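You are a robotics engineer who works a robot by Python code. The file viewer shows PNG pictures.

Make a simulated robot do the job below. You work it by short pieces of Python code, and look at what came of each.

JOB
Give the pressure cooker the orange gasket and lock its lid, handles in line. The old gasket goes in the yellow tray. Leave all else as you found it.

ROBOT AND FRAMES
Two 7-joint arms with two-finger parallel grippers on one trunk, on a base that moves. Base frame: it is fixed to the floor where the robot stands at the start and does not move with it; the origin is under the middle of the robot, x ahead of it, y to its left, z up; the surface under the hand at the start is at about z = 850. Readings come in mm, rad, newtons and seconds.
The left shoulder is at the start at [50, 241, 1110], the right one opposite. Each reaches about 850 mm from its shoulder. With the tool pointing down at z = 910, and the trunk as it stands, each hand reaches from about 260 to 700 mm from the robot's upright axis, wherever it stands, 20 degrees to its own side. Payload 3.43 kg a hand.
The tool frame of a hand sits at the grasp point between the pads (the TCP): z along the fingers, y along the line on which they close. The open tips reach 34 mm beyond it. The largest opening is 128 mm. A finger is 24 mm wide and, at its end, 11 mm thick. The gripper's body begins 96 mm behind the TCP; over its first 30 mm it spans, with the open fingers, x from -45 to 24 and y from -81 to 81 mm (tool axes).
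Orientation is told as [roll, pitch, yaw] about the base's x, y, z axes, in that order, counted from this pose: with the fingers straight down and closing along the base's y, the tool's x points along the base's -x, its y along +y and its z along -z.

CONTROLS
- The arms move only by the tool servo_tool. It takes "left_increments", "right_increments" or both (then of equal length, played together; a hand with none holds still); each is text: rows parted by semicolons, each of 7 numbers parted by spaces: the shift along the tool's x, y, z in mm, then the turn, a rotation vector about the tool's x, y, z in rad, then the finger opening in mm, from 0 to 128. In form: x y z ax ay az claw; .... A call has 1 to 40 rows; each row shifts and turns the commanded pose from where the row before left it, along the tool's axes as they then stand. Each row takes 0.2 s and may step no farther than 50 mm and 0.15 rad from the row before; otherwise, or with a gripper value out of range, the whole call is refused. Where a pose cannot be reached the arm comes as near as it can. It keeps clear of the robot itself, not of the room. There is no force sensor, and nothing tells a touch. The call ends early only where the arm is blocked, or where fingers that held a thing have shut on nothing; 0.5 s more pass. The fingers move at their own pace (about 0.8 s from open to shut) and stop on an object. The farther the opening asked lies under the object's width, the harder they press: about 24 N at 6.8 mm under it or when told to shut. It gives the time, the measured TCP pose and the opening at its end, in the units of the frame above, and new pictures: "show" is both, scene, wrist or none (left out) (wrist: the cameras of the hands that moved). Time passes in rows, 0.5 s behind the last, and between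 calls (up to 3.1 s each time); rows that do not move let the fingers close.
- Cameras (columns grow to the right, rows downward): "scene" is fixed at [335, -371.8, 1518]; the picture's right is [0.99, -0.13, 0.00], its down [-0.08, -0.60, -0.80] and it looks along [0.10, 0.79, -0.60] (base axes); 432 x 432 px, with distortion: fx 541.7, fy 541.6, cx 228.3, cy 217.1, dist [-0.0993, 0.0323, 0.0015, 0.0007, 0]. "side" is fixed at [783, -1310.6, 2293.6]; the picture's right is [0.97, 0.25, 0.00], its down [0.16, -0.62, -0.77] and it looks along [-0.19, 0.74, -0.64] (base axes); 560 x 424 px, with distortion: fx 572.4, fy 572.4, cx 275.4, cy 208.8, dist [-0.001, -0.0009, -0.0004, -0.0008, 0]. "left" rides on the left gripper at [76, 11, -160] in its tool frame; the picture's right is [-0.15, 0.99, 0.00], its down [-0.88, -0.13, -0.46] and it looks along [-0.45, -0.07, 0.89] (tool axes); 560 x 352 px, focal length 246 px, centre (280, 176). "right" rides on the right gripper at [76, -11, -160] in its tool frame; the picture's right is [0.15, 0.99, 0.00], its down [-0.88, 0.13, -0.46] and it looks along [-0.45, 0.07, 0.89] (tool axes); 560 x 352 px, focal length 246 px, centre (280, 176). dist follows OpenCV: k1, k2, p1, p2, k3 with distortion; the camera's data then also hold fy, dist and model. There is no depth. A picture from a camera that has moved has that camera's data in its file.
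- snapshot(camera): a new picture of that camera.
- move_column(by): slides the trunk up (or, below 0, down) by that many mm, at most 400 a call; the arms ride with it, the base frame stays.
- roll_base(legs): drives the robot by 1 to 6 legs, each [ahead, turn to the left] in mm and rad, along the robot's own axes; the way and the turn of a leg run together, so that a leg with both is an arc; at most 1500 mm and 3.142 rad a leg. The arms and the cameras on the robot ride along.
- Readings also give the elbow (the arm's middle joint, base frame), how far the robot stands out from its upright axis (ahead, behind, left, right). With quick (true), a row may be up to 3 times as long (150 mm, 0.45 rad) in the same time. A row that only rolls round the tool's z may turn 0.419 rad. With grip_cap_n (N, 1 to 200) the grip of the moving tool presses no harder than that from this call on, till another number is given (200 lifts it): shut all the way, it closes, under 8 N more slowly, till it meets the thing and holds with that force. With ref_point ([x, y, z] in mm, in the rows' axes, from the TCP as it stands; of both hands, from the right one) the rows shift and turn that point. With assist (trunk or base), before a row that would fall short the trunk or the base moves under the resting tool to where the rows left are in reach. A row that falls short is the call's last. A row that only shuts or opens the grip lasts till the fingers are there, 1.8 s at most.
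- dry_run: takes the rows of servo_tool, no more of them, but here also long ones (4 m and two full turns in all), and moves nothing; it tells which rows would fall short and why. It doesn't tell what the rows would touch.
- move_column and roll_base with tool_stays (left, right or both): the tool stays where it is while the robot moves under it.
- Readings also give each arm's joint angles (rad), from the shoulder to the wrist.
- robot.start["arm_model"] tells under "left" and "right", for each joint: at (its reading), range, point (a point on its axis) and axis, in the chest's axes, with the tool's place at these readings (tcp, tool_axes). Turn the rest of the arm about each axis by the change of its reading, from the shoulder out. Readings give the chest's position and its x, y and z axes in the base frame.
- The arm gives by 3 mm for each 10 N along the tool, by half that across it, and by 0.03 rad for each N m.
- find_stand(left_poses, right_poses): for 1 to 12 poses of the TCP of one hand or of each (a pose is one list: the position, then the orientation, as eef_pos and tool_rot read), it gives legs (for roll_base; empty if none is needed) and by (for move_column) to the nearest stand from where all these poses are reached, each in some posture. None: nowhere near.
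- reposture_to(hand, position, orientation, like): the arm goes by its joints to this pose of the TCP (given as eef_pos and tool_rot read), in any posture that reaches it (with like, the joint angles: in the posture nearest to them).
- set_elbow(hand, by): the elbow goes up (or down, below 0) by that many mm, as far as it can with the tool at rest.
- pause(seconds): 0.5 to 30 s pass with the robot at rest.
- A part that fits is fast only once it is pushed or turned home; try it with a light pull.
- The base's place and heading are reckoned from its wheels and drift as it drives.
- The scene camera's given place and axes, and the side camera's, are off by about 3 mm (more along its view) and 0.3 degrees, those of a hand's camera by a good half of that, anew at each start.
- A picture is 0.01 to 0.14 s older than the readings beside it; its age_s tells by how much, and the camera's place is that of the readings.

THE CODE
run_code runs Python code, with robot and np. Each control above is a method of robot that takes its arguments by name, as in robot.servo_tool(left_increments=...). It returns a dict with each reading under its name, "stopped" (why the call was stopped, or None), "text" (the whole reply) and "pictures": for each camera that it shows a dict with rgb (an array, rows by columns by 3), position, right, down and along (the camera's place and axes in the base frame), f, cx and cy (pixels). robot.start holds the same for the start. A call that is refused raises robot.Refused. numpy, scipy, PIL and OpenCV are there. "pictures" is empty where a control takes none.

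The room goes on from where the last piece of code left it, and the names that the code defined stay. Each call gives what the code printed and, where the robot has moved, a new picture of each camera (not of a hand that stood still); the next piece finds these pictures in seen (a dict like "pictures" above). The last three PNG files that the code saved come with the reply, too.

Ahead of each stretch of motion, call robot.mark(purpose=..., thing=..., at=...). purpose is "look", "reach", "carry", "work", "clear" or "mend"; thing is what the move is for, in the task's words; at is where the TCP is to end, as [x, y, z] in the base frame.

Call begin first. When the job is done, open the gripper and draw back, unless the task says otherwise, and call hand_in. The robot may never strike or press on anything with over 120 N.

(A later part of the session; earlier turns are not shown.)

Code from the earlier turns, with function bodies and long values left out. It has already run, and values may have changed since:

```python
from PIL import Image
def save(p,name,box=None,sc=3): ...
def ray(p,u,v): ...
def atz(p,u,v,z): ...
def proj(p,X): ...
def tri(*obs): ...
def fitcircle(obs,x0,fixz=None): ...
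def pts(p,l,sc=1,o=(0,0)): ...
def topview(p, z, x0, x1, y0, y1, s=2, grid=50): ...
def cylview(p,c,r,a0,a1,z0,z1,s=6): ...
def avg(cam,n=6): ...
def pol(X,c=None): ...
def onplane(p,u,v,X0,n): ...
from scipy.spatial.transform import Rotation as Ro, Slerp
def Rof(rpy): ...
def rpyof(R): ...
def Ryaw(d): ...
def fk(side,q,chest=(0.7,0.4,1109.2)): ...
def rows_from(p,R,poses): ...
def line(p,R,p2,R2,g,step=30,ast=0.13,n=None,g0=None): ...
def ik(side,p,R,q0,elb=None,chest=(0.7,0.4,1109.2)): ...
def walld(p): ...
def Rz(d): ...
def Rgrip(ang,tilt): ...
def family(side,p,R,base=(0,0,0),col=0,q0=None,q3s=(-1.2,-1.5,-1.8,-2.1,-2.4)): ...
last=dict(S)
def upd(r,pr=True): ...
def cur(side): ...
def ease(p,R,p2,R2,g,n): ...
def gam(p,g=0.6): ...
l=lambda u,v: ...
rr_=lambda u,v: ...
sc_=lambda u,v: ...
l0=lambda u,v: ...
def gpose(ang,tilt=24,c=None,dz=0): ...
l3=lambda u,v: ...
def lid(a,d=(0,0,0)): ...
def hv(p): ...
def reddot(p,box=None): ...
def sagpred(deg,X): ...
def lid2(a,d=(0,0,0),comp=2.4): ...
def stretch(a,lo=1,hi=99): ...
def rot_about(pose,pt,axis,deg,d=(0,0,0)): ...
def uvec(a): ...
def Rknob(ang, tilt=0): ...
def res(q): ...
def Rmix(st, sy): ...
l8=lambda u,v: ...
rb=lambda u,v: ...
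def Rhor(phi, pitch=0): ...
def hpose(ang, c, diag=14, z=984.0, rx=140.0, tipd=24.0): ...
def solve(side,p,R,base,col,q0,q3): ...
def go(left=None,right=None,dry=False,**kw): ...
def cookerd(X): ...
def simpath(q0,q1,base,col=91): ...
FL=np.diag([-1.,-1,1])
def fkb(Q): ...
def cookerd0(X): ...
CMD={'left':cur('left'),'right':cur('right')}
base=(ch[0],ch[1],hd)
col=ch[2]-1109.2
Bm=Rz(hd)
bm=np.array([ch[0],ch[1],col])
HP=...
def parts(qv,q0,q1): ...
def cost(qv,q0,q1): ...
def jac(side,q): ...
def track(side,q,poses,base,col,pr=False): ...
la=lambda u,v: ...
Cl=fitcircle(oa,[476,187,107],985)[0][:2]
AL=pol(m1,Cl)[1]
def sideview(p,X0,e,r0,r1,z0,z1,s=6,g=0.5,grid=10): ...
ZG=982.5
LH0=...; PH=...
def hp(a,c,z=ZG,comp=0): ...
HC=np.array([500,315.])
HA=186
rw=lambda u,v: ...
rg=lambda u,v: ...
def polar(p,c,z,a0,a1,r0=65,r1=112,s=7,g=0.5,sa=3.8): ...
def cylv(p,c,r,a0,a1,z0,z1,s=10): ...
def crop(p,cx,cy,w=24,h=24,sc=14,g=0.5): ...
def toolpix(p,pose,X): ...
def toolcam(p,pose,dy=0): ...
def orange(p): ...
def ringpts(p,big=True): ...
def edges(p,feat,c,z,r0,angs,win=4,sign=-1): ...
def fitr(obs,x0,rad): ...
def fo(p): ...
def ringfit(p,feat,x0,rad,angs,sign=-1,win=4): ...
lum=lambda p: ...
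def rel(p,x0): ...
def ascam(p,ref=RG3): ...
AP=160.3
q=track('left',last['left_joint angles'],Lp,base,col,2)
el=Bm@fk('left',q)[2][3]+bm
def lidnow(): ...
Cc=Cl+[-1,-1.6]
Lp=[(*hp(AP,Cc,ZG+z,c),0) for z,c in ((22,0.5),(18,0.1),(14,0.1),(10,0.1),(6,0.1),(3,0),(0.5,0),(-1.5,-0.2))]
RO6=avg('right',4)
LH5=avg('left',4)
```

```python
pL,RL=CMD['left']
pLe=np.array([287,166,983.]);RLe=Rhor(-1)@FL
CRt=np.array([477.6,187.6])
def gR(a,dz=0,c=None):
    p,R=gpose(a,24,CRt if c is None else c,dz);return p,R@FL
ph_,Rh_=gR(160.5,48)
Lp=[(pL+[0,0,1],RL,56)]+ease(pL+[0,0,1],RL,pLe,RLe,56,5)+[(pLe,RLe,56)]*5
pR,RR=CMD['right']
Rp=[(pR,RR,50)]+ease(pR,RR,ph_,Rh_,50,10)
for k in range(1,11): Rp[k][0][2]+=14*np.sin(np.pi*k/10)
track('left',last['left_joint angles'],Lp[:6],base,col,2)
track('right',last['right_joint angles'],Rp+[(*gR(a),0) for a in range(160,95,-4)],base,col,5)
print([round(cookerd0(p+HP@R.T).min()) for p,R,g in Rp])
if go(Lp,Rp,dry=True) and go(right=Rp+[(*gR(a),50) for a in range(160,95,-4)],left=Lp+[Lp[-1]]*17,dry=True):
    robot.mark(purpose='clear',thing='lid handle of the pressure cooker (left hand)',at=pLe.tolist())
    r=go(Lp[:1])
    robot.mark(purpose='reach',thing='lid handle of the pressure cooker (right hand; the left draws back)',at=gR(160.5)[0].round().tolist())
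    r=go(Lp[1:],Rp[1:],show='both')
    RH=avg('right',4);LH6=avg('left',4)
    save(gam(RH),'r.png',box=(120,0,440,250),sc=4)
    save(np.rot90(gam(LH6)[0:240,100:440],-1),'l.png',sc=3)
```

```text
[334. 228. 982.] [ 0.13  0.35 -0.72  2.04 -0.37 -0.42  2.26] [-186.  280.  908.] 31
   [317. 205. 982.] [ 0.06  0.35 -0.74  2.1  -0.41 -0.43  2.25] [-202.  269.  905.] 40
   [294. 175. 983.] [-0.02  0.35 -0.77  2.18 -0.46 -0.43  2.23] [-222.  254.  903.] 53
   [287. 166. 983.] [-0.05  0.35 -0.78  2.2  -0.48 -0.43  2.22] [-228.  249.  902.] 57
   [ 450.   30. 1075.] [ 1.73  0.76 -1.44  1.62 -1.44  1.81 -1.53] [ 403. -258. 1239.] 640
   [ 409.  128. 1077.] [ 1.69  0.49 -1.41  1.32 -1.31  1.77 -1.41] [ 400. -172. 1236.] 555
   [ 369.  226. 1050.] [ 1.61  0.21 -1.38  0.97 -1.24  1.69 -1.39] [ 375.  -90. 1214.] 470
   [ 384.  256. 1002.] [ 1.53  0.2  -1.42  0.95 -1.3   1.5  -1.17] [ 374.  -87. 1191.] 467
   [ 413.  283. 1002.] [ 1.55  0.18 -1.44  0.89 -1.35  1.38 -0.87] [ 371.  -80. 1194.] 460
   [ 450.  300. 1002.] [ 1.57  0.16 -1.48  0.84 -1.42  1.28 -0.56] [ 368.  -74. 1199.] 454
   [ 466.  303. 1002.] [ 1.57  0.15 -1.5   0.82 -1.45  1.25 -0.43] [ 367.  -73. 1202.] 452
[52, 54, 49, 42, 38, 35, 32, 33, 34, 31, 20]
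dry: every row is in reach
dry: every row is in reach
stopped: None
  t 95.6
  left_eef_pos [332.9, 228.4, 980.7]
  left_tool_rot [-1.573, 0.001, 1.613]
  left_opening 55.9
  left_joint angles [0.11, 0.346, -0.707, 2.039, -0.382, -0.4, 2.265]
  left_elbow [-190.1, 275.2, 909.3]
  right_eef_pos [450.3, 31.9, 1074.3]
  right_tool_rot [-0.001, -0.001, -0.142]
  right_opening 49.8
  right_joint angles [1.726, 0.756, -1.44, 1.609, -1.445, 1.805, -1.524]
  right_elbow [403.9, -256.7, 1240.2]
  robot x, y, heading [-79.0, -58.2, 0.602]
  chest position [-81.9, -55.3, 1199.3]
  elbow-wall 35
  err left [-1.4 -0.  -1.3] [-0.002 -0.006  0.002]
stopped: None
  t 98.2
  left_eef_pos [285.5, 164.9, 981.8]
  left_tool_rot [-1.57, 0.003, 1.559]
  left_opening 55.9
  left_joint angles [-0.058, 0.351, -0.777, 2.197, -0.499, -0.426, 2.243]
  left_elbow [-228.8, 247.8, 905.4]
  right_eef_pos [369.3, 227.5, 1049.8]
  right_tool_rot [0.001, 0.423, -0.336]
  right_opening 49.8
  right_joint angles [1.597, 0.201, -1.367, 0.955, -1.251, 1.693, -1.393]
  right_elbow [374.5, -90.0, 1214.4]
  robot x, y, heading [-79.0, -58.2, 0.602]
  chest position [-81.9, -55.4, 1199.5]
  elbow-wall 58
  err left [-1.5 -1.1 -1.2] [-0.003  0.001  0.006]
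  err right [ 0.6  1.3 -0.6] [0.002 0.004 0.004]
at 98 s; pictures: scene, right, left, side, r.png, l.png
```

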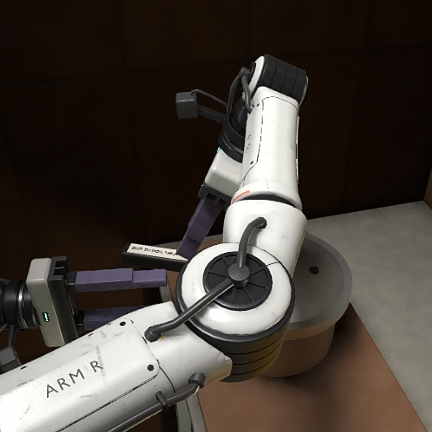

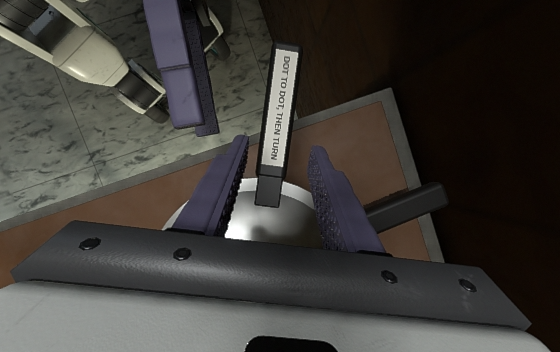

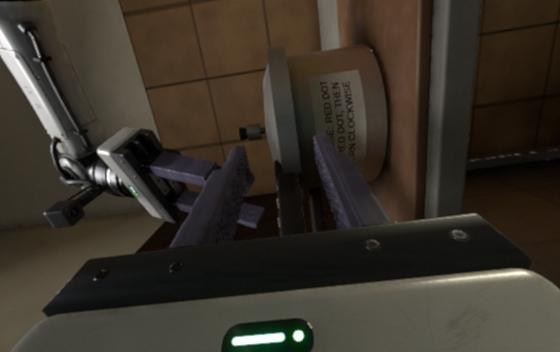

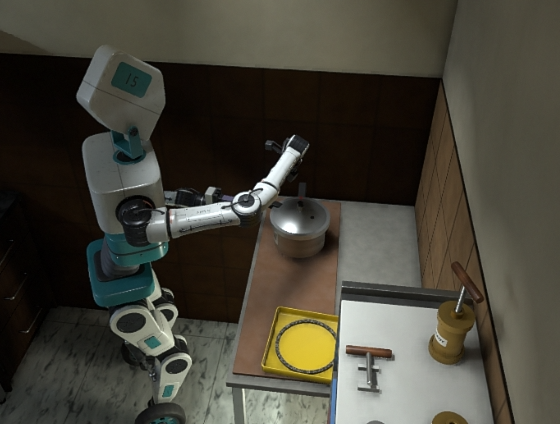

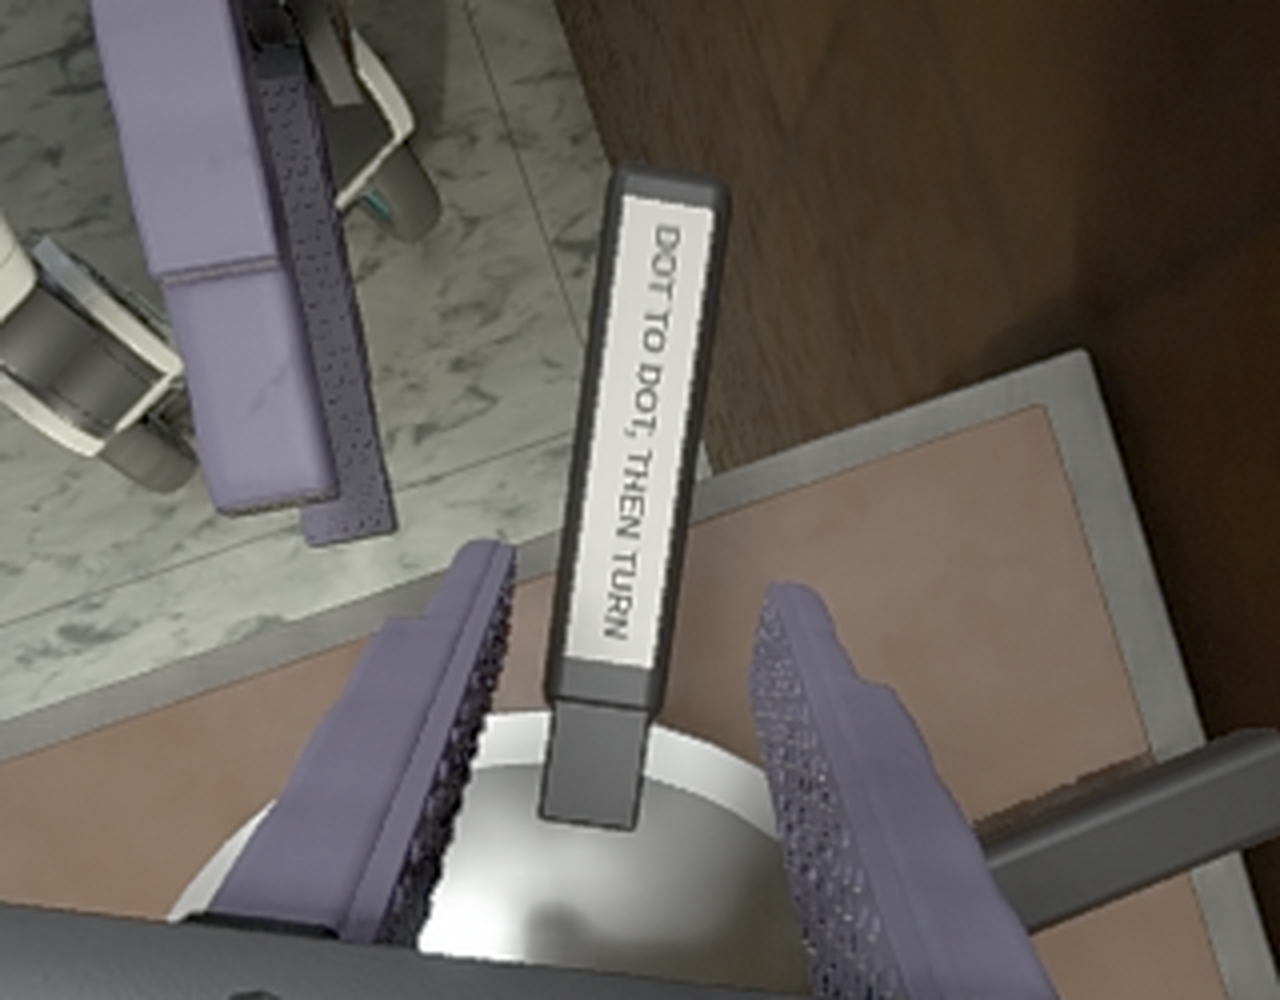

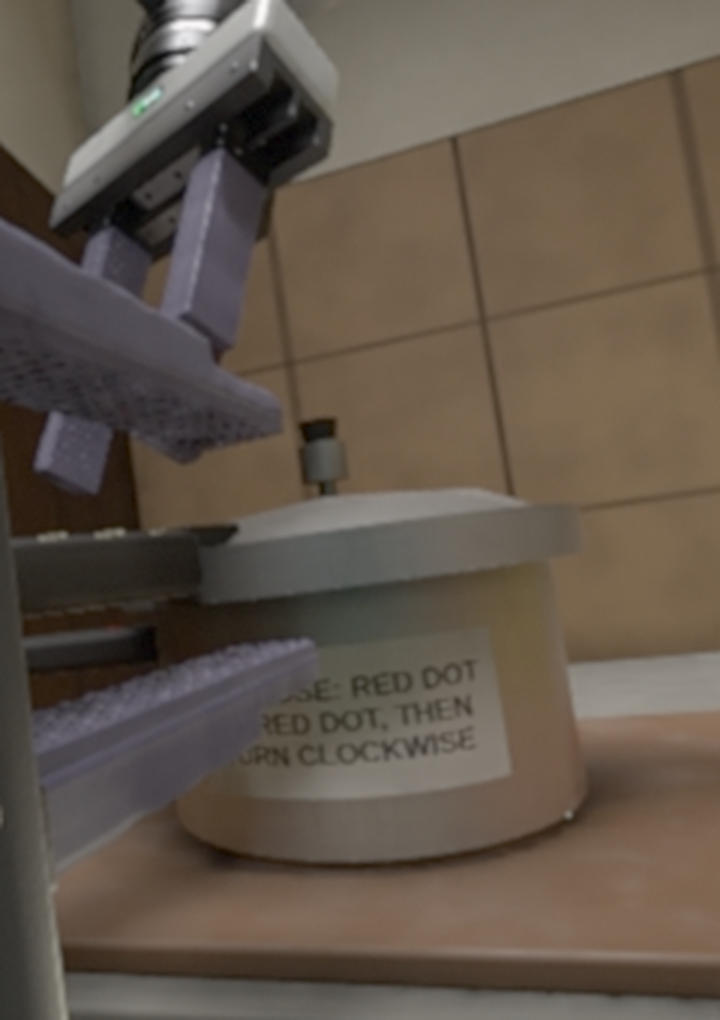

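```python
rh=lambda u,v:(RH,120+u/4,v/4)
pose=cur('right')
for z in (994,997,1000):
    lc=[atz(*rh(*p),z) for p in [(566,657),(652,668),(624,196),(714,209)]];m0=(lc[0]+lc[1])/2;m1=(lc[2]+lc[3])/2
    a=np.degrees(np.arctan2(*(m1-m0)[1::-1]));print(z,m0.round(1),m1.round(1),round(a,2),np.linalg.norm(m1-m0).round(1),(m0-119.2*uvec(a)).round(1),(pose[1].T@(m0-pose[0])).round(1))
Image.fromarray(topview(dict(RH,rgb=gam(RH,0.5)),961,400,520,290,450,6,grid=20)).save('a.png')
```

```text
994 [366. 224. 994.] [264.2 259.3 994. ] 160.88 107.8 [478.6 185.  994. ] [-21.1  -4.4  51.7]
997 [366.  223.9 997. ] [265.4 258.8 997. ] 160.88 106.4 [478.6 184.9 997. ] [-19.9  -4.5  49. ]
1000 [ 365.9  223.9 1000. ] [ 266.7  258.3 1000. ] 160.88 105.0 [ 478.5  184.8 1000. ] [-18.6  -4.6  46.2]
at 98 s; pictures: a.png
```

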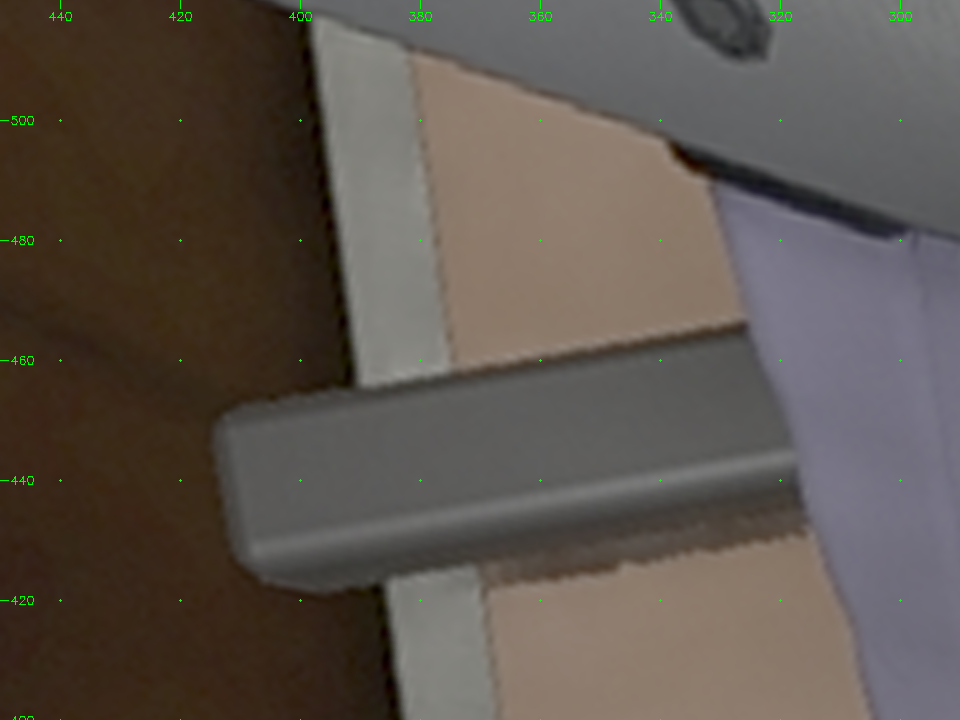

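```python
CRt=np.array([476.8,184.5]);AS=160.6
pR,RR=CMD['right']
Rp=[(*gR(AS,dz),50) for dz in (40,27,13,4,0)]+[(*gR(AS),0)]
r=go(right=Rp,show='wrist');RH1=r['pictures']['right']
if 25<last['right_opening']<33 and not r['bad']:
    robot.mark(purpose='work',thing='lid of the pressure cooker (lock)',at=gR(99.5,-2)[0].round().tolist())
    Rp=[(*gR(AS,-1.5),0)]+[(*gR(a,-1.5-1.2*(AS-a)/60),0) for a in (159,156,152,148,143,138,133,128,123,118,114,110,107,105)]
    r=go(right=Rp,show='both')
RH2=avg('right',4);LH7=avg('left',4)
save(np.hstack([gam(x)[0:250,130:430] for x in (RH1,RH2)]),'r.png',sc=2.4)
save(np.hstack([np.rot90(gam(x)[20:240,220:410],-1) for x in (LH6,LH7)]),'l.png',sc=3.3)
```

```text
stopped: None
  t 100.4
  left_eef_pos [285.5, 164.9, 981.8]
  left_tool_rot [-1.57, 0.003, 1.559]
  left_opening 55.9
  left_joint angles [-0.058, 0.351, -0.777, 2.197, -0.499, -0.426, 2.243]
  left_elbow [-228.8, 247.8, 905.4]
  right_eef_pos [367.8, 224.1, 1002.5]
  right_tool_rot [0.0, 0.418, -0.336]
  right_opening 29.8
  right_joint angles [1.517, 0.229, -1.393, 1.005, -1.29, 1.62, -1.408]
  right_elbow [377.0, -93.6, 1187.6]
  robot x, y, heading [-79.0, -58.2, 0.602]
  chest position [-81.9, -55.3, 1199.5]
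  elbow-wall 58
  err right [-0.   1.2  0.1] [-0.    -0.001  0.003]
stopped: None
  t 103.8
  left_eef_pos [285.2, 164.7, 981.9]
  left_tool_rot [-1.57, 0.003, 1.559]
  left_opening 55.9
  left_joint angles [-0.058, 0.351, -0.777, 2.196, -0.499, -0.424, 2.243]
  left_elbow [-228.8, 247.8, 905.4]
  right_eef_pos [446.1, 297.8, 1000.6]
  right_tool_rot [-0.001, 0.419, -1.303]
  right_opening 29.8
  right_joint angles [1.564, 0.164, -1.485, 0.853, -1.407, 1.274, -0.578]
  right_elbow [370.3, -77.1, 1200.8]
  robot x, y, heading [-79.0, -58.2, 0.602]
  chest position [-81.1, -55.8, 1199.6]
  elbow-wall 58
  err right [-0.8  1.7  0.8] [-0.     0.001  0.006]
at 104 s; pictures: scene, right, side, r.png, l.png
```

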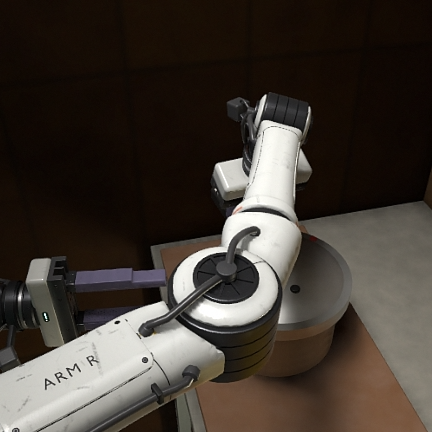

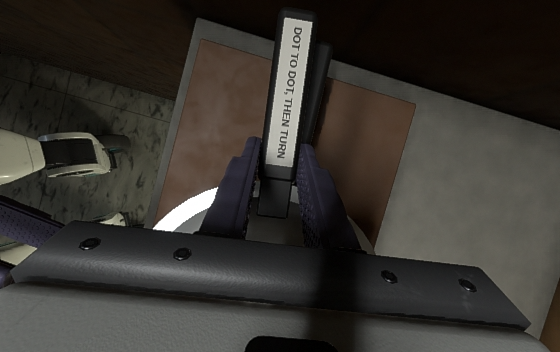

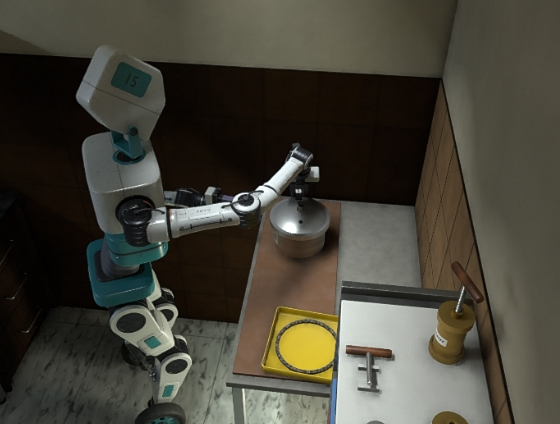

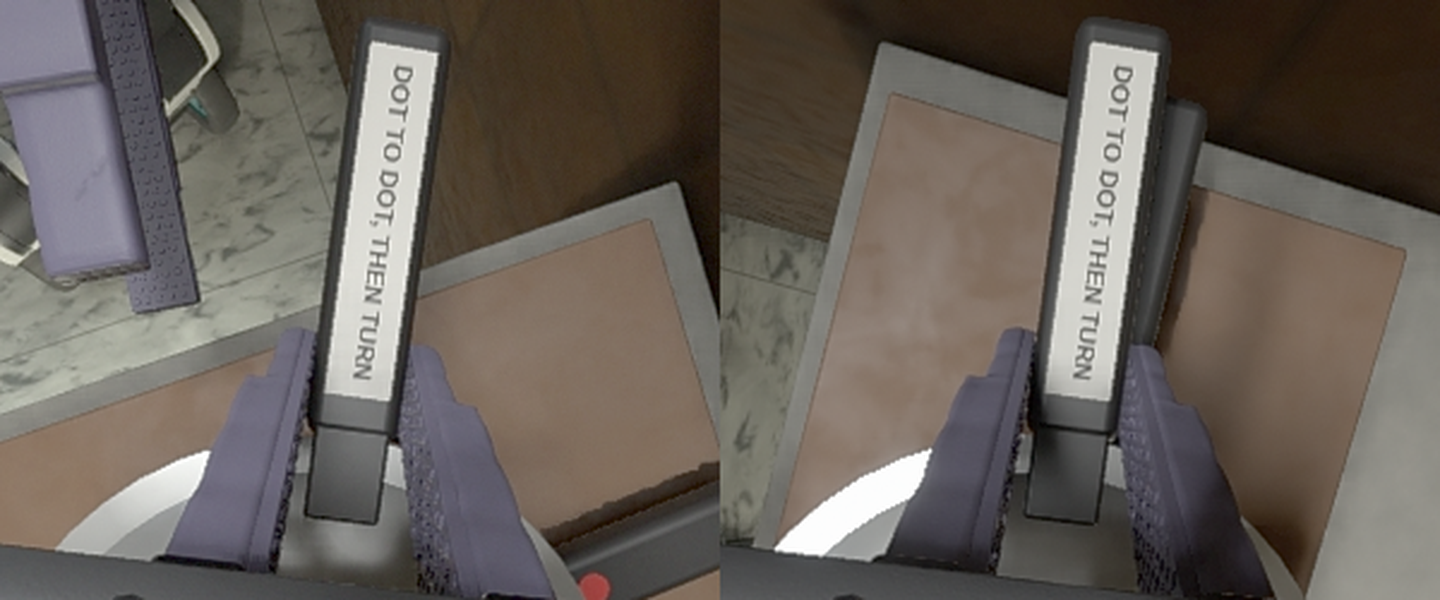

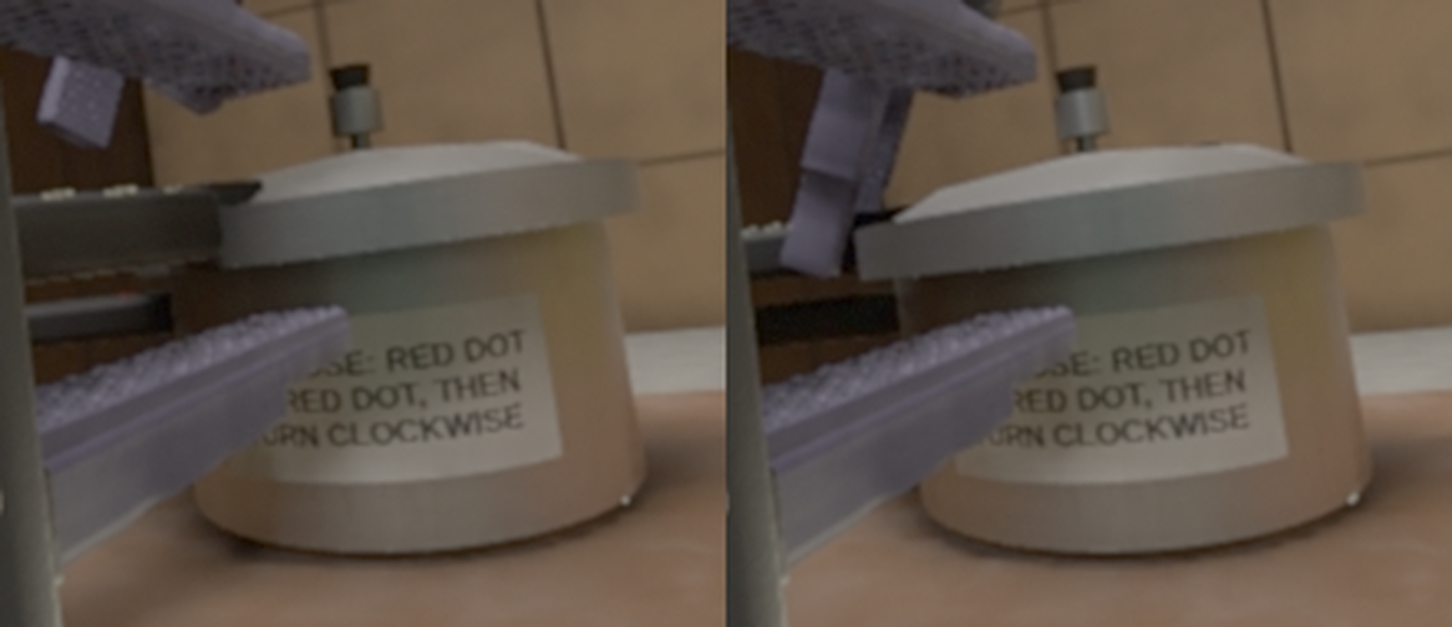

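```python
r2=lambda u,v:(RH2,130+(u-720)/2.4,v/2.4)
lc=[atz(*r2(*p),998) for p in [(1045,392),(1113,402),(1091,40),(1158,52)]];m0=(lc[0]+lc[1])/2;m1=(lc[2]+lc[3])/2
a=np.degrees(np.arctan2(*(m1-m0)[1::-1]));cc=m0-119.2*uvec(a);print(a,cc)
e1=pol(atz(*r2(1168,55),994),cc);e2=pol(atz(*r2(1205,128),958),cc);print(e1,e2)
rem=e1[1]-e2[1];print('remaining',rem)
AE=105-rem-0.6
if 3<rem<8:
    r=go(right=[(*gR(a,-2.8),0) for a in (104,102.3,100.7,AE+0.4,AE,AE)],show='both')
RH3=avg('right',4);LH8=avg('left',4)
save(np.hstack([gam(x,0.5)[0:250,130:430] for x in (RH2,RH3)]),'r.png',sc=2.4)
save(np.hstack([np.rot90(gam(x)[20:240,220:410],-1) for x in (LH7,LH8)]),'l.png',sc=3.3)
```

```text
105.71262578488842 [476.73360655 185.84431851 998.        ]
(226.7, 102.2, 994.0) (226.2, 96.6, 958.0)
remaining 5.6000000000000085
stopped: None
  t 105.1
  left_eef_pos [284.4, 165.7, 982.1]
  left_tool_rot [-1.571, 0.003, 1.559]
  left_opening 55.9
  left_joint angles [-0.058, 0.351, -0.777, 2.196, -0.499, -0.424, 2.243]
  left_elbow [-228.8, 247.8, 905.4]
  right_eef_pos [456.5, 299.8, 1001.4]
  right_tool_rot [0.0, 0.419, -1.403]
  right_opening 29.8
  right_joint angles [1.569, 0.157, -1.499, 0.838, -1.426, 1.25, -0.487]
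  right_elbow [370.5, -73.0, 1202.3]
  robot x, y, heading [-79.0, -58.2, 0.602]
  chest position [-81.4, -55.6, 1199.6]
  elbow-wall 58
  err right [-2.6  1.1  1.8] [0.    0.    0.014]
at 105 s; pictures: scene, right, side, r.png, l.png
```

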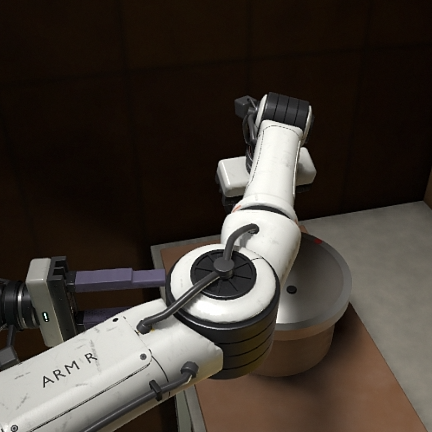

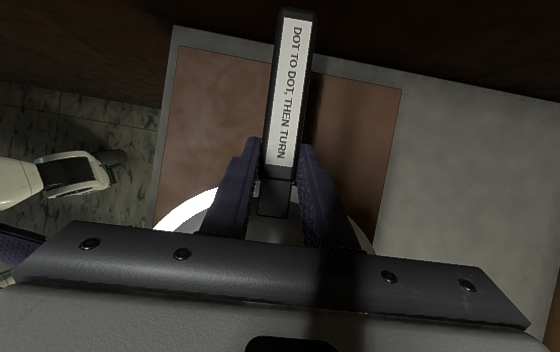

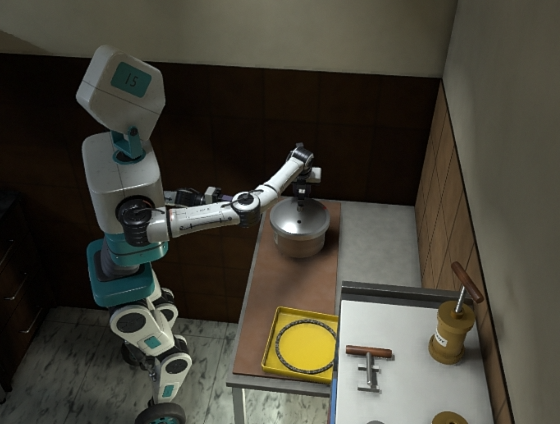

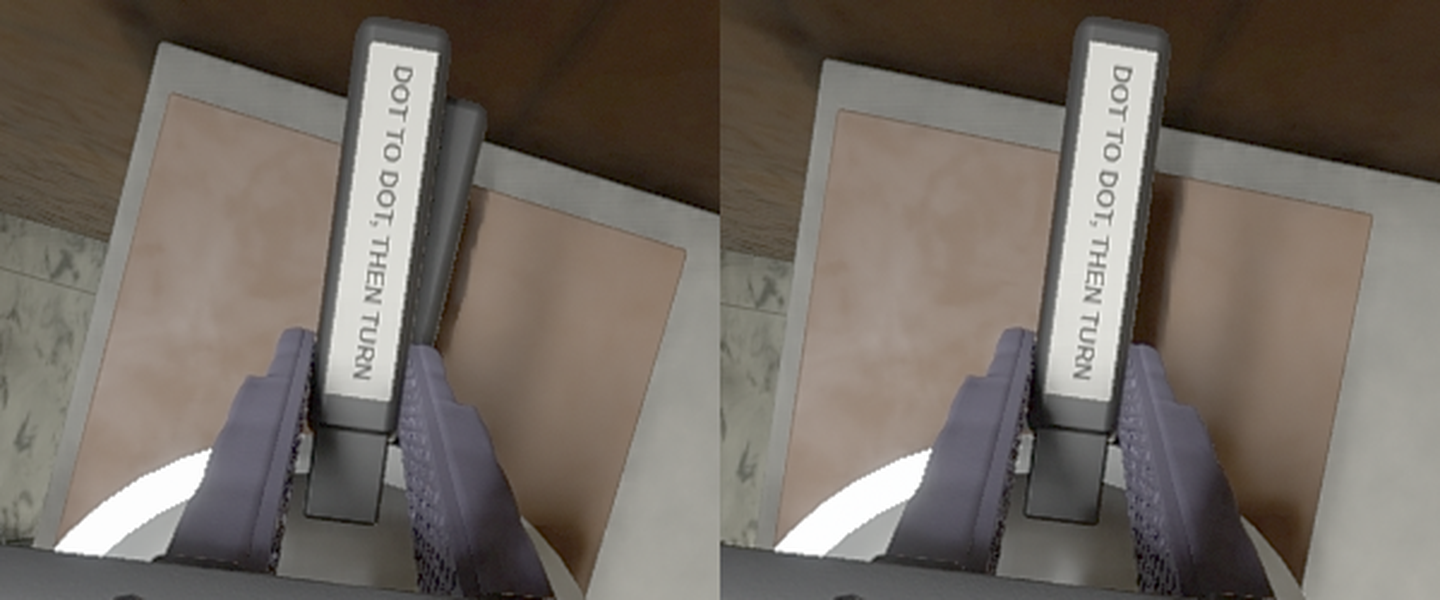

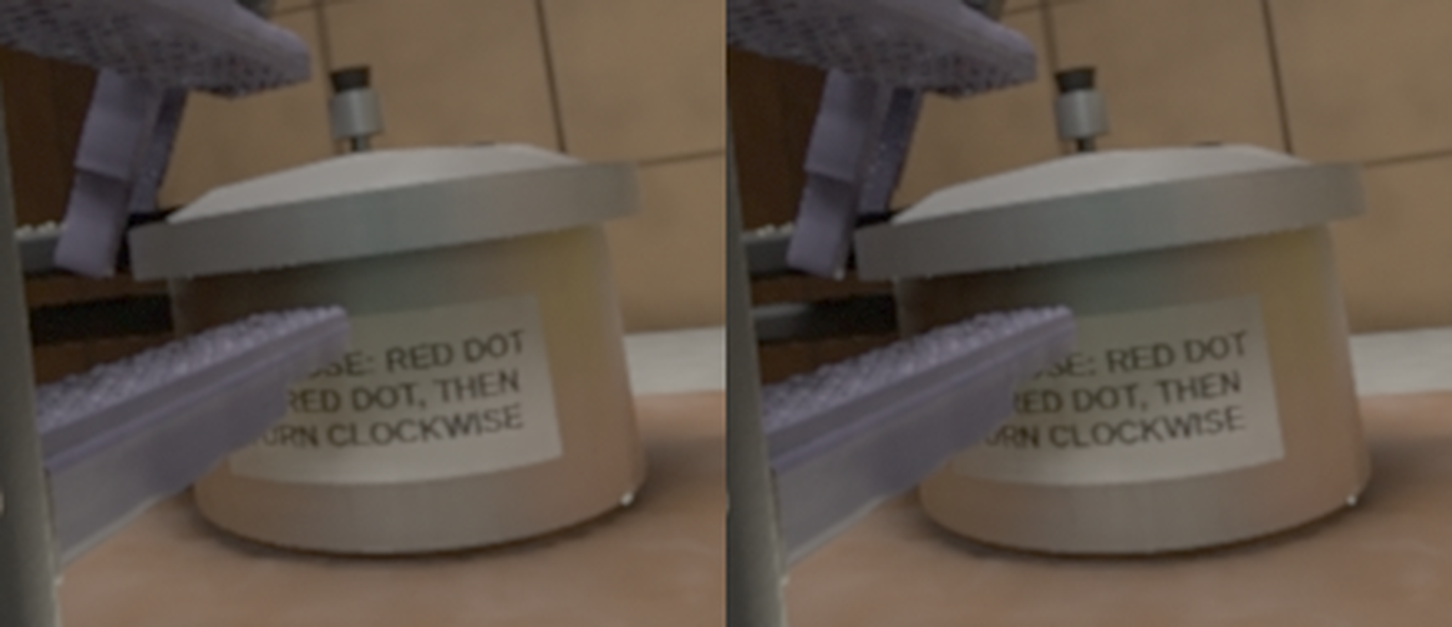

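```python
AF=AE-1.6
r=go(right=[(*gR(a,-2.8),0) for a in (AE-0.8,AF,AF)])
RH4=avg('right',4);LH9=avg('left',3)
robot.mark(purpose='work',thing='lid of the pressure cooker (light pull to try the lock)',at=gR(AF+0.6,5)[0].round().tolist())
r=go(right=[(*gR(AF+0.6,z),0) for z in (-1,2,5)],show='both')
LH10=avg('left',3)
save(np.hstack([gam(x,0.45)[0:150,255:335] for x in (RH1,RH3,RH4)]),'r.png',sc=6)
save(np.hstack([np.rot90(gam(x)[20:240,220:410],-1) for x in (LH9,LH10)]),'l.png',sc=3.3)
```

```text
stopped: None
  t 105.8
  left_eef_pos [284.6, 166.0, 982.0]
  left_tool_rot [-1.57, 0.003, 1.559]
  left_opening 55.9
  left_joint angles [-0.058, 0.351, -0.777, 2.196, -0.499, -0.424, 2.243]
  left_elbow [-228.8, 247.8, 905.4]
  right_eef_pos [458.8, 301.9, 1001.0]
  right_tool_rot [-0.002, 0.419, -1.428]
  right_opening 29.8
  right_joint angles [1.571, 0.155, -1.503, 0.833, -1.431, 1.244, -0.461]
  right_elbow [370.5, -75.8, 1205.1]
  robot x, y, heading [-79.0, -58.2, 0.602]
  chest position [-81.2, -55.3, 1199.6]
  elbow-wall 58
  err right [-3.5  2.8  1.4] [-0.     0.002  0.018]
stopped: None
  t 106.7
  left_eef_pos [285.2, 166.5, 981.5]
  left_tool_rot [-1.57, 0.003, 1.559]
  left_opening 55.9
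  left_joint angles [-0.058, 0.351, -0.777, 2.197, -0.497, -0.426, 2.243]
  left_elbow [-228.8, 247.8, 905.4]
  right_eef_pos [460.8, 301.2, 1000.4]
  right_tool_rot [-0.005, 0.42, -1.438]
  right_opening 29.8
  right_joint angles [1.574, 0.159, -1.503, 0.838, -1.435, 1.243, -0.45]
  right_elbow [368.9, -77.2, 1201.0]
  robot x, y, heading [-78.9, -58.1, 0.602]
  chest position [-80.1, -54.5, 1201.0]
  elbow-wall 58
  err right [-0.3  2.2 -7. ] [ 0.     0.005 -0.001]
at 107 s; pictures: scene, right, side, r.png, l.png
```

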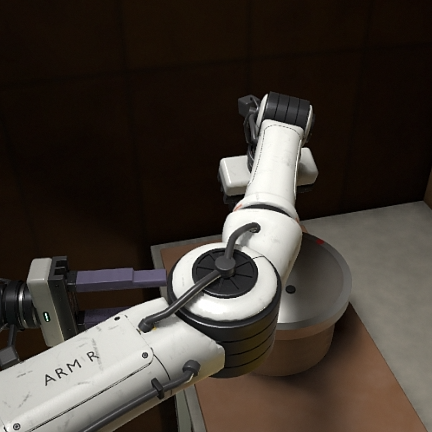

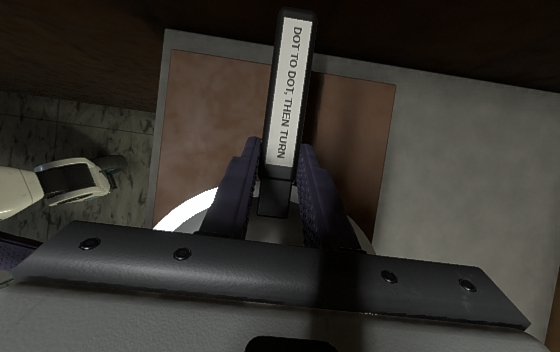

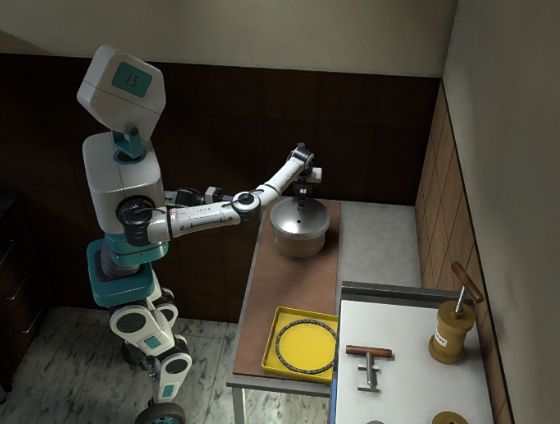

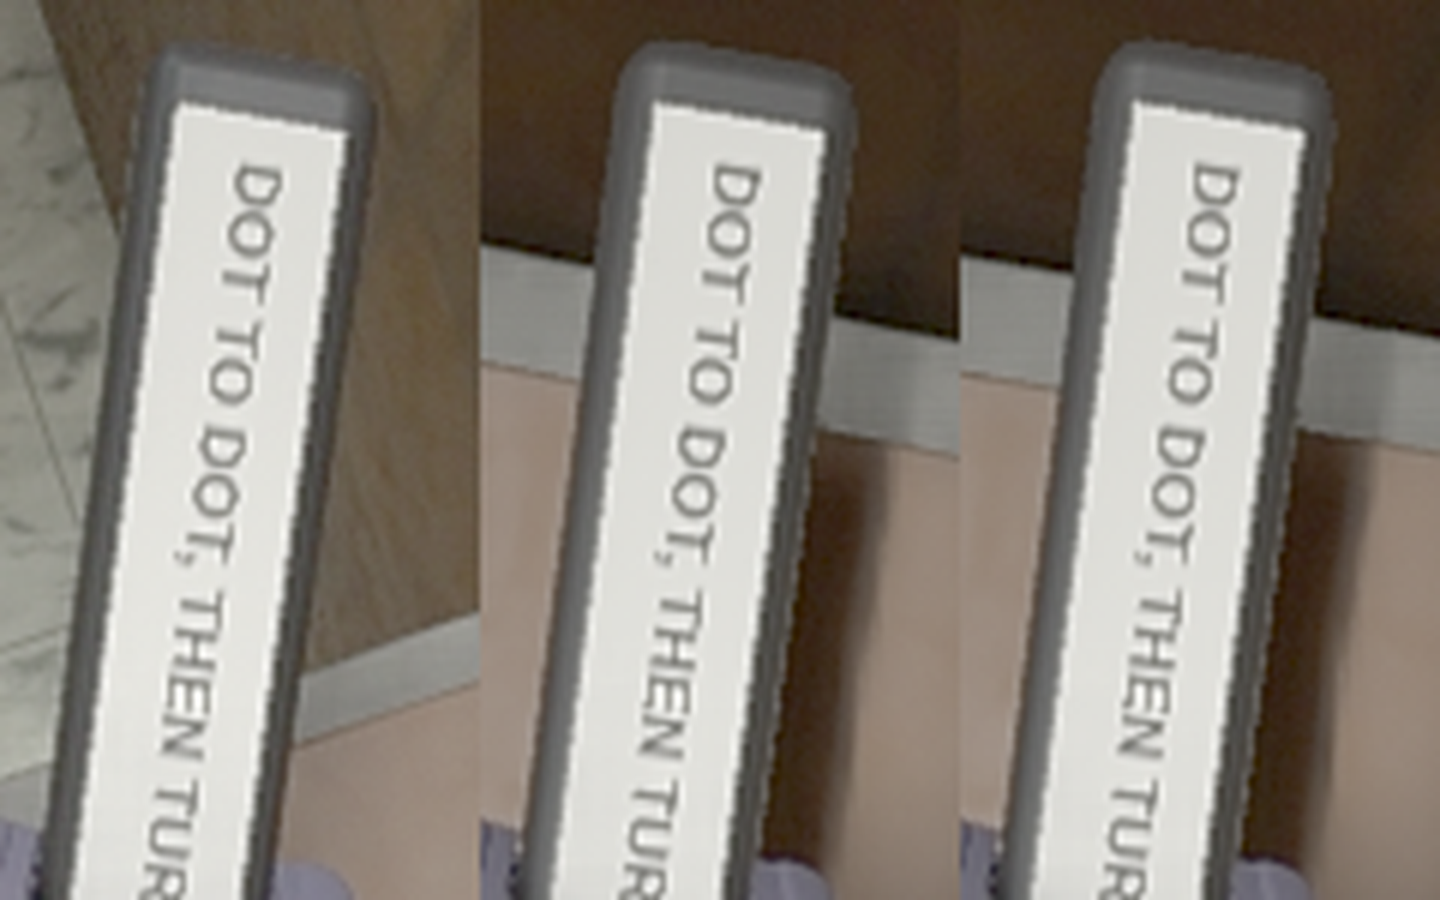

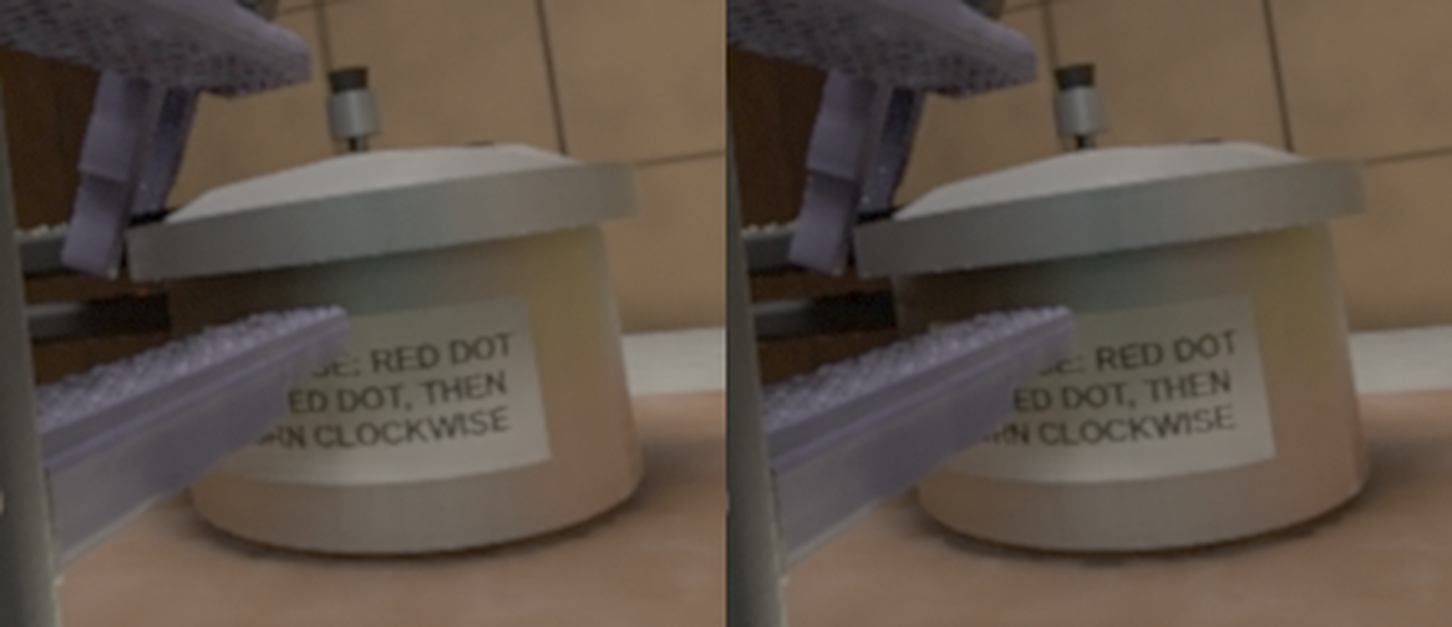

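```python
print(CMD['right'])
for z in (5,0,-1.5,10,35,85):
    p,R=gR(AF+0.6,z); print(z,np.round(p,1))
print(np.round(R,3))
print({k:v for k,v in last.items() if k not in ('pictures','text')})
```

```text
(array([ 461.11968424,  298.96909665, 1007.44138528]), array([[-0.12398234,  0.99074784, -0.0552005 ],
       [ 0.90509319,  0.13571557,  0.40297345],
       [ 0.40673664,  0.        , -0.91354546]]))
5 [ 461.1  299.  1007.4]
0 [ 461.1  299.  1002.4]
-1.5 [ 461.1  299.  1000.9]
10 [ 461.1  299.  1012.4]
35 [ 461.1  299.  1037.4]
85 [ 461.1  299.  1087.4]
[[-0.124  0.991 -0.055]
 [ 0.905  0.136  0.403]
 [ 0.407  0.    -0.914]]
{'stopped': None, 't': 106.7, 'left_eef_pos': [285.2, 166.5, 981.5], 'left_tool_rot': [-1.57, 0.003, 1.559], 'left_opening': 55.9, 'left_joint angles': [-0.058, 0.351, -0.777, 2.197, -0.497, -0.426, 2.243], 'left_elbow': [-228.8, 247.8, 905.4], 'right_eef_pos': [460.8, 301.2, 1000.4], 'right_tool_rot': [-0.005, 0.42, -1.438], 'right_opening': 29.8, 'right_joint angles': [1.574, 0.159, -1.503, 0.838, -1.435, 1.243, -0.45], 'right_elbow': [368.9, -77.2, 1201.0], 'trunk travel left (down, up)': [-371.0, 30.0], 'robot x, y, heading': [-78.9, -58.1, 0.602], 'stands out': [700.0, 280.0, 402.0, 335.0], 'chest position': [-80.1, -54.5, 1201.0], 'chest axes': [[0.825, 0.5651, -0.0012], [-0.5651, 0.825, -0.0004], [0.0008, 0.001, 1.0]], 'arm_model': {'left': {'at': [2.04396, 0.33772, -1.46311, 1.13446, -1.25315, 1.98706, -2.25235], 'range': [[-1.15192, 2.96706], [-0.40143, 2.56563], [-2.56563, 2.56563], [0.03491, 2.51327], [-2.86234, 2.86234], [-2.00713, 2.00713], [-3.00197, 3.00197]], 'point': [[50.0, 176.8, 0.0], [50.0, 241.2, 0.0], [128.1, 272.0, 40.0], [315.2, 325.1, 138.2], [383.7, 270.9, 182.7], [501.3, 126.0, 265.2], [501.3, 126.0, 210.2]], 'axis':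 [[0.0, -1.0, 0.0], [-0.4557, 0.0, 0.8902], [-0.8399, -0.3313, -0.4299], [0.4847, -0.1015, -0.8688], [-0.5763, 0.7101, -0.4045], [0.7765, 0.6301, 0.0001], [-0.0001, 0.0, 1.0]], 'slides': [False, False, False, False, False, False, False], 'tcp': [501.3, 126.0, 29.2], 'tool_axes': [[-1.0, -0.0002, -0.0001], [-0.0002, 1.0, 0.0], [0.0001, 0.0, -1.0]]}, 'right': {'at': [1.98025, 0.06842, -1.19398, 1.39679, -1.19956, 2.00992, -1.64969], 'range': [[-1.15192, 2.96706], [-0.40143, 2.56563], [-2.56563, 2.56563], [0.03491, 2.51327], [-2.86234, 2.86234], [-2.00713, 2.00713], [-3.00197, 3.00197]], 'point': [[50.0, -176.7, 0.0], [50.0, -241.1, 0.0], [135.1, -247.5, 36.9], [331.9, -243.8, 130.4], [357.1, -161.8, 177.9], [371.7, 22.2, 264.8], [371.7, 22.3, 209.8]], 'axis': [[0.0, -1.0, 0.0], [0.3982, 0.0, -0.9173], [0.9152, -0.0683, 0.3972], [-0.3933, -0.3671, 0.8429], [0.0715, 0.9018, 0.4261], [-0.9969, 0.0792, -0.0002], [0.0003, 0.001, -1.0]], 'slides': [False, False, False, False, False, False, False], 'tcp': [371.8, 22.4, 28.8], 'tool_axes': [[-1.0, 0.0003, -0.0003], [0.0003, 1.0, 0.001], [0.0003, 0.001, -1.0]]}}, "left joints allow a turn about the tool's z of": [6.283, -0.873], "right joints allow a turn about the tool's z of": [3.491, -2.443], 'taken': '', 'left hand out of reach, approached as far as the arm can': "row 4 (row 4: the arm would meet the robot's body; short by 8.0 mm and 0.0 rad)"}
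at 107 s; pictures: none, as the robot has not moved
```

```python
A=AF+0.6
rel=[(*gR(A,1),0),(*gR(A,-1.5),0),(*gR(A,-1.5),60)]
up=[(*gR(A,z),60) for z in (8,30,60,88)]
p0,R0=gR(A,88)
pe=np.array([490,-20,1115.])
# keep the hand's direction, only flow up and over to the right
way=[(p0+np.array([2,-12,18]),R0,60),(p0+np.array([5,-42,27]),R0,60)]
p1=way[-1][0]
for f in (0.16,0.33,0.50,0.67,0.83,0.95,1.0):
    way.append((p1+(pe-p1)*f,R0,60))
for w in way: print(np.round(w[0],1))
go(right=rel+up+way,dry=True)
```

```text
[ 463.1  287.  1108.4]
[ 466.1  257.  1117.4]
[ 469.9  212.7 1117.1]
[ 474.   165.6 1116.6]
[ 478.1  118.5 1116.2]
[ 482.1   71.4 1115.8]
[ 485.9   27.1 1115.4]
[ 488.8   -6.2 1115.1]
[ 490.  -20. 1115.]
dry: every row is in reach
at 107 s; pictures: scene, side
```

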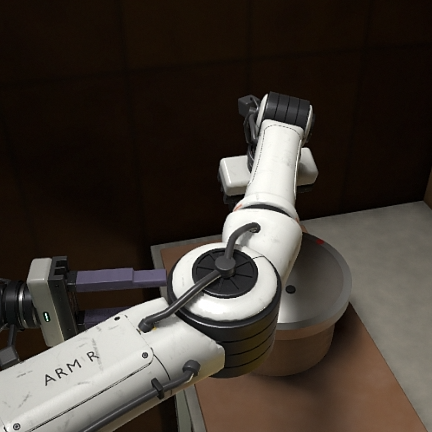

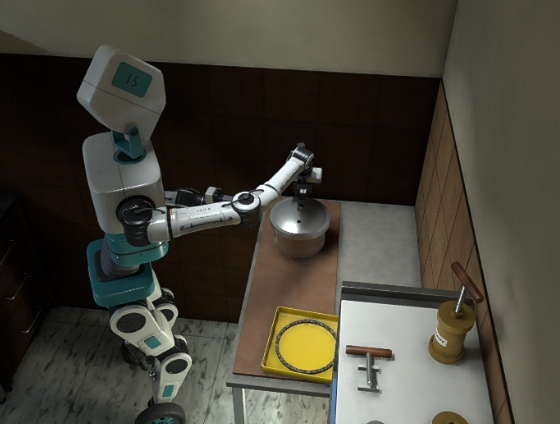

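```python
pe=np.array([490,-70,1095.])
way=[(p0+np.array([2,-12,18]),R0,60),(p0+np.array([5,-42,27]),R0,60)]
p1=way[-1][0]
for f in (0.14,0.285,0.43,0.575,0.72,0.85,0.95,1.0):
    p=p1+(pe-p1)*f; p[2]=p1[2]+(pe[2]-p1[2])*f**3
    way.append((p,R0,60))
track('right',last['right_joint angles'],rel+up+way,last['robot x, y, heading'],last['chest position'][2],pr=2)
ok=go(right=rel+up+way,dry=True)
if ok:
    robot.mark(purpose='clear',thing='pressure cooker lid',at=[490,-70,1095])
    r=go(right=rel+up[:2],show='wrist')
    print(r['right_eef_pos'],r['right_opening'],r['stopped'])
    save(gam(r['pictures']['right']),'rel.png',sc=2)
```

```text
[ 461.  299. 1003.] [ 41.06   8.82 159.26  -3.36  69.46  39.99 -18.58] [-191.  -37. 2339.] 345
   [ 461.  299. 1001.] [ 82.95  23.71 102.82   0.42  53.3   11.54  27.1 ] [ 264. -213. 2236.] 578
   [ 461.  299. 1032.] [ 38.99  38.42  26.26  -7.62   4.07 -14.14  22.95] [  79. -527. 2128.] 865
   [ 461.  299. 1090.] [  9.52  -3.28 -57.75  33.31 -20.9    8.84 -72.09] [ 136.  -52. 2213.] 402
   [ 466.  257. 1117.] [  6.22   2.7  -32.5   30.56 -12.02 -42.54 -26.27] [-247. -281. 2528.] 580
   [ 473.  164. 1117.] [  7.75  15.51 -15.43   5.64 -21.86 -47.48 -28.97] [ -28.    9. 2355.] 320
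   [ 480.   69. 1113.] [-12.42  18.05 -30.95  25.81 -17.42  -6.69 -19.8 ] [ 113. -508. 2128.] 851
   [ 486.  -21. 1104.] [-12.65   8.49  -6.02  31.98   9.04 -19.7    1.19] [-110. -327. 2608.] 643
   [ 490.  -70. 1095.] [ -7.38   4.31  -3.45  72.43 -20.72   1.34   2.82] [-274. -189. 2461.] 485
dry: every row is in reach
stopped: None
  t 108.5
  left_eef_pos [284.8, 166.2, 982.2]
  left_tool_rot [-1.57, 0.003, 1.559]
  left_opening 55.9
  left_joint angles [-0.058, 0.351, -0.777, 2.196, -0.499, -0.424, 2.243]
  left_elbow [-228.8, 247.8, 905.4]
  right_eef_pos [461.0, 299.7, 1031.7]
  right_tool_rot [-0.005, 0.418, -1.44]
  right_opening 60.0
  right_joint angles [1.621, 0.15, -1.484, 0.819, -1.417, 1.297, -0.45]
  right_elbow [366.3, -74.7, 1221.2]
  robot x, y, heading [-79.0, -58.2, 0.602]
  chest position [-80.1, -56.1, 1200.7]
  elbow-wall 58
  err right [-0.1  0.7 -0.7] [ 0.297  0.346 -1.416]
[461.0, 299.7, 1031.7] 60.0 None
at 108 s; pictures: scene, right, side, rel.png
```

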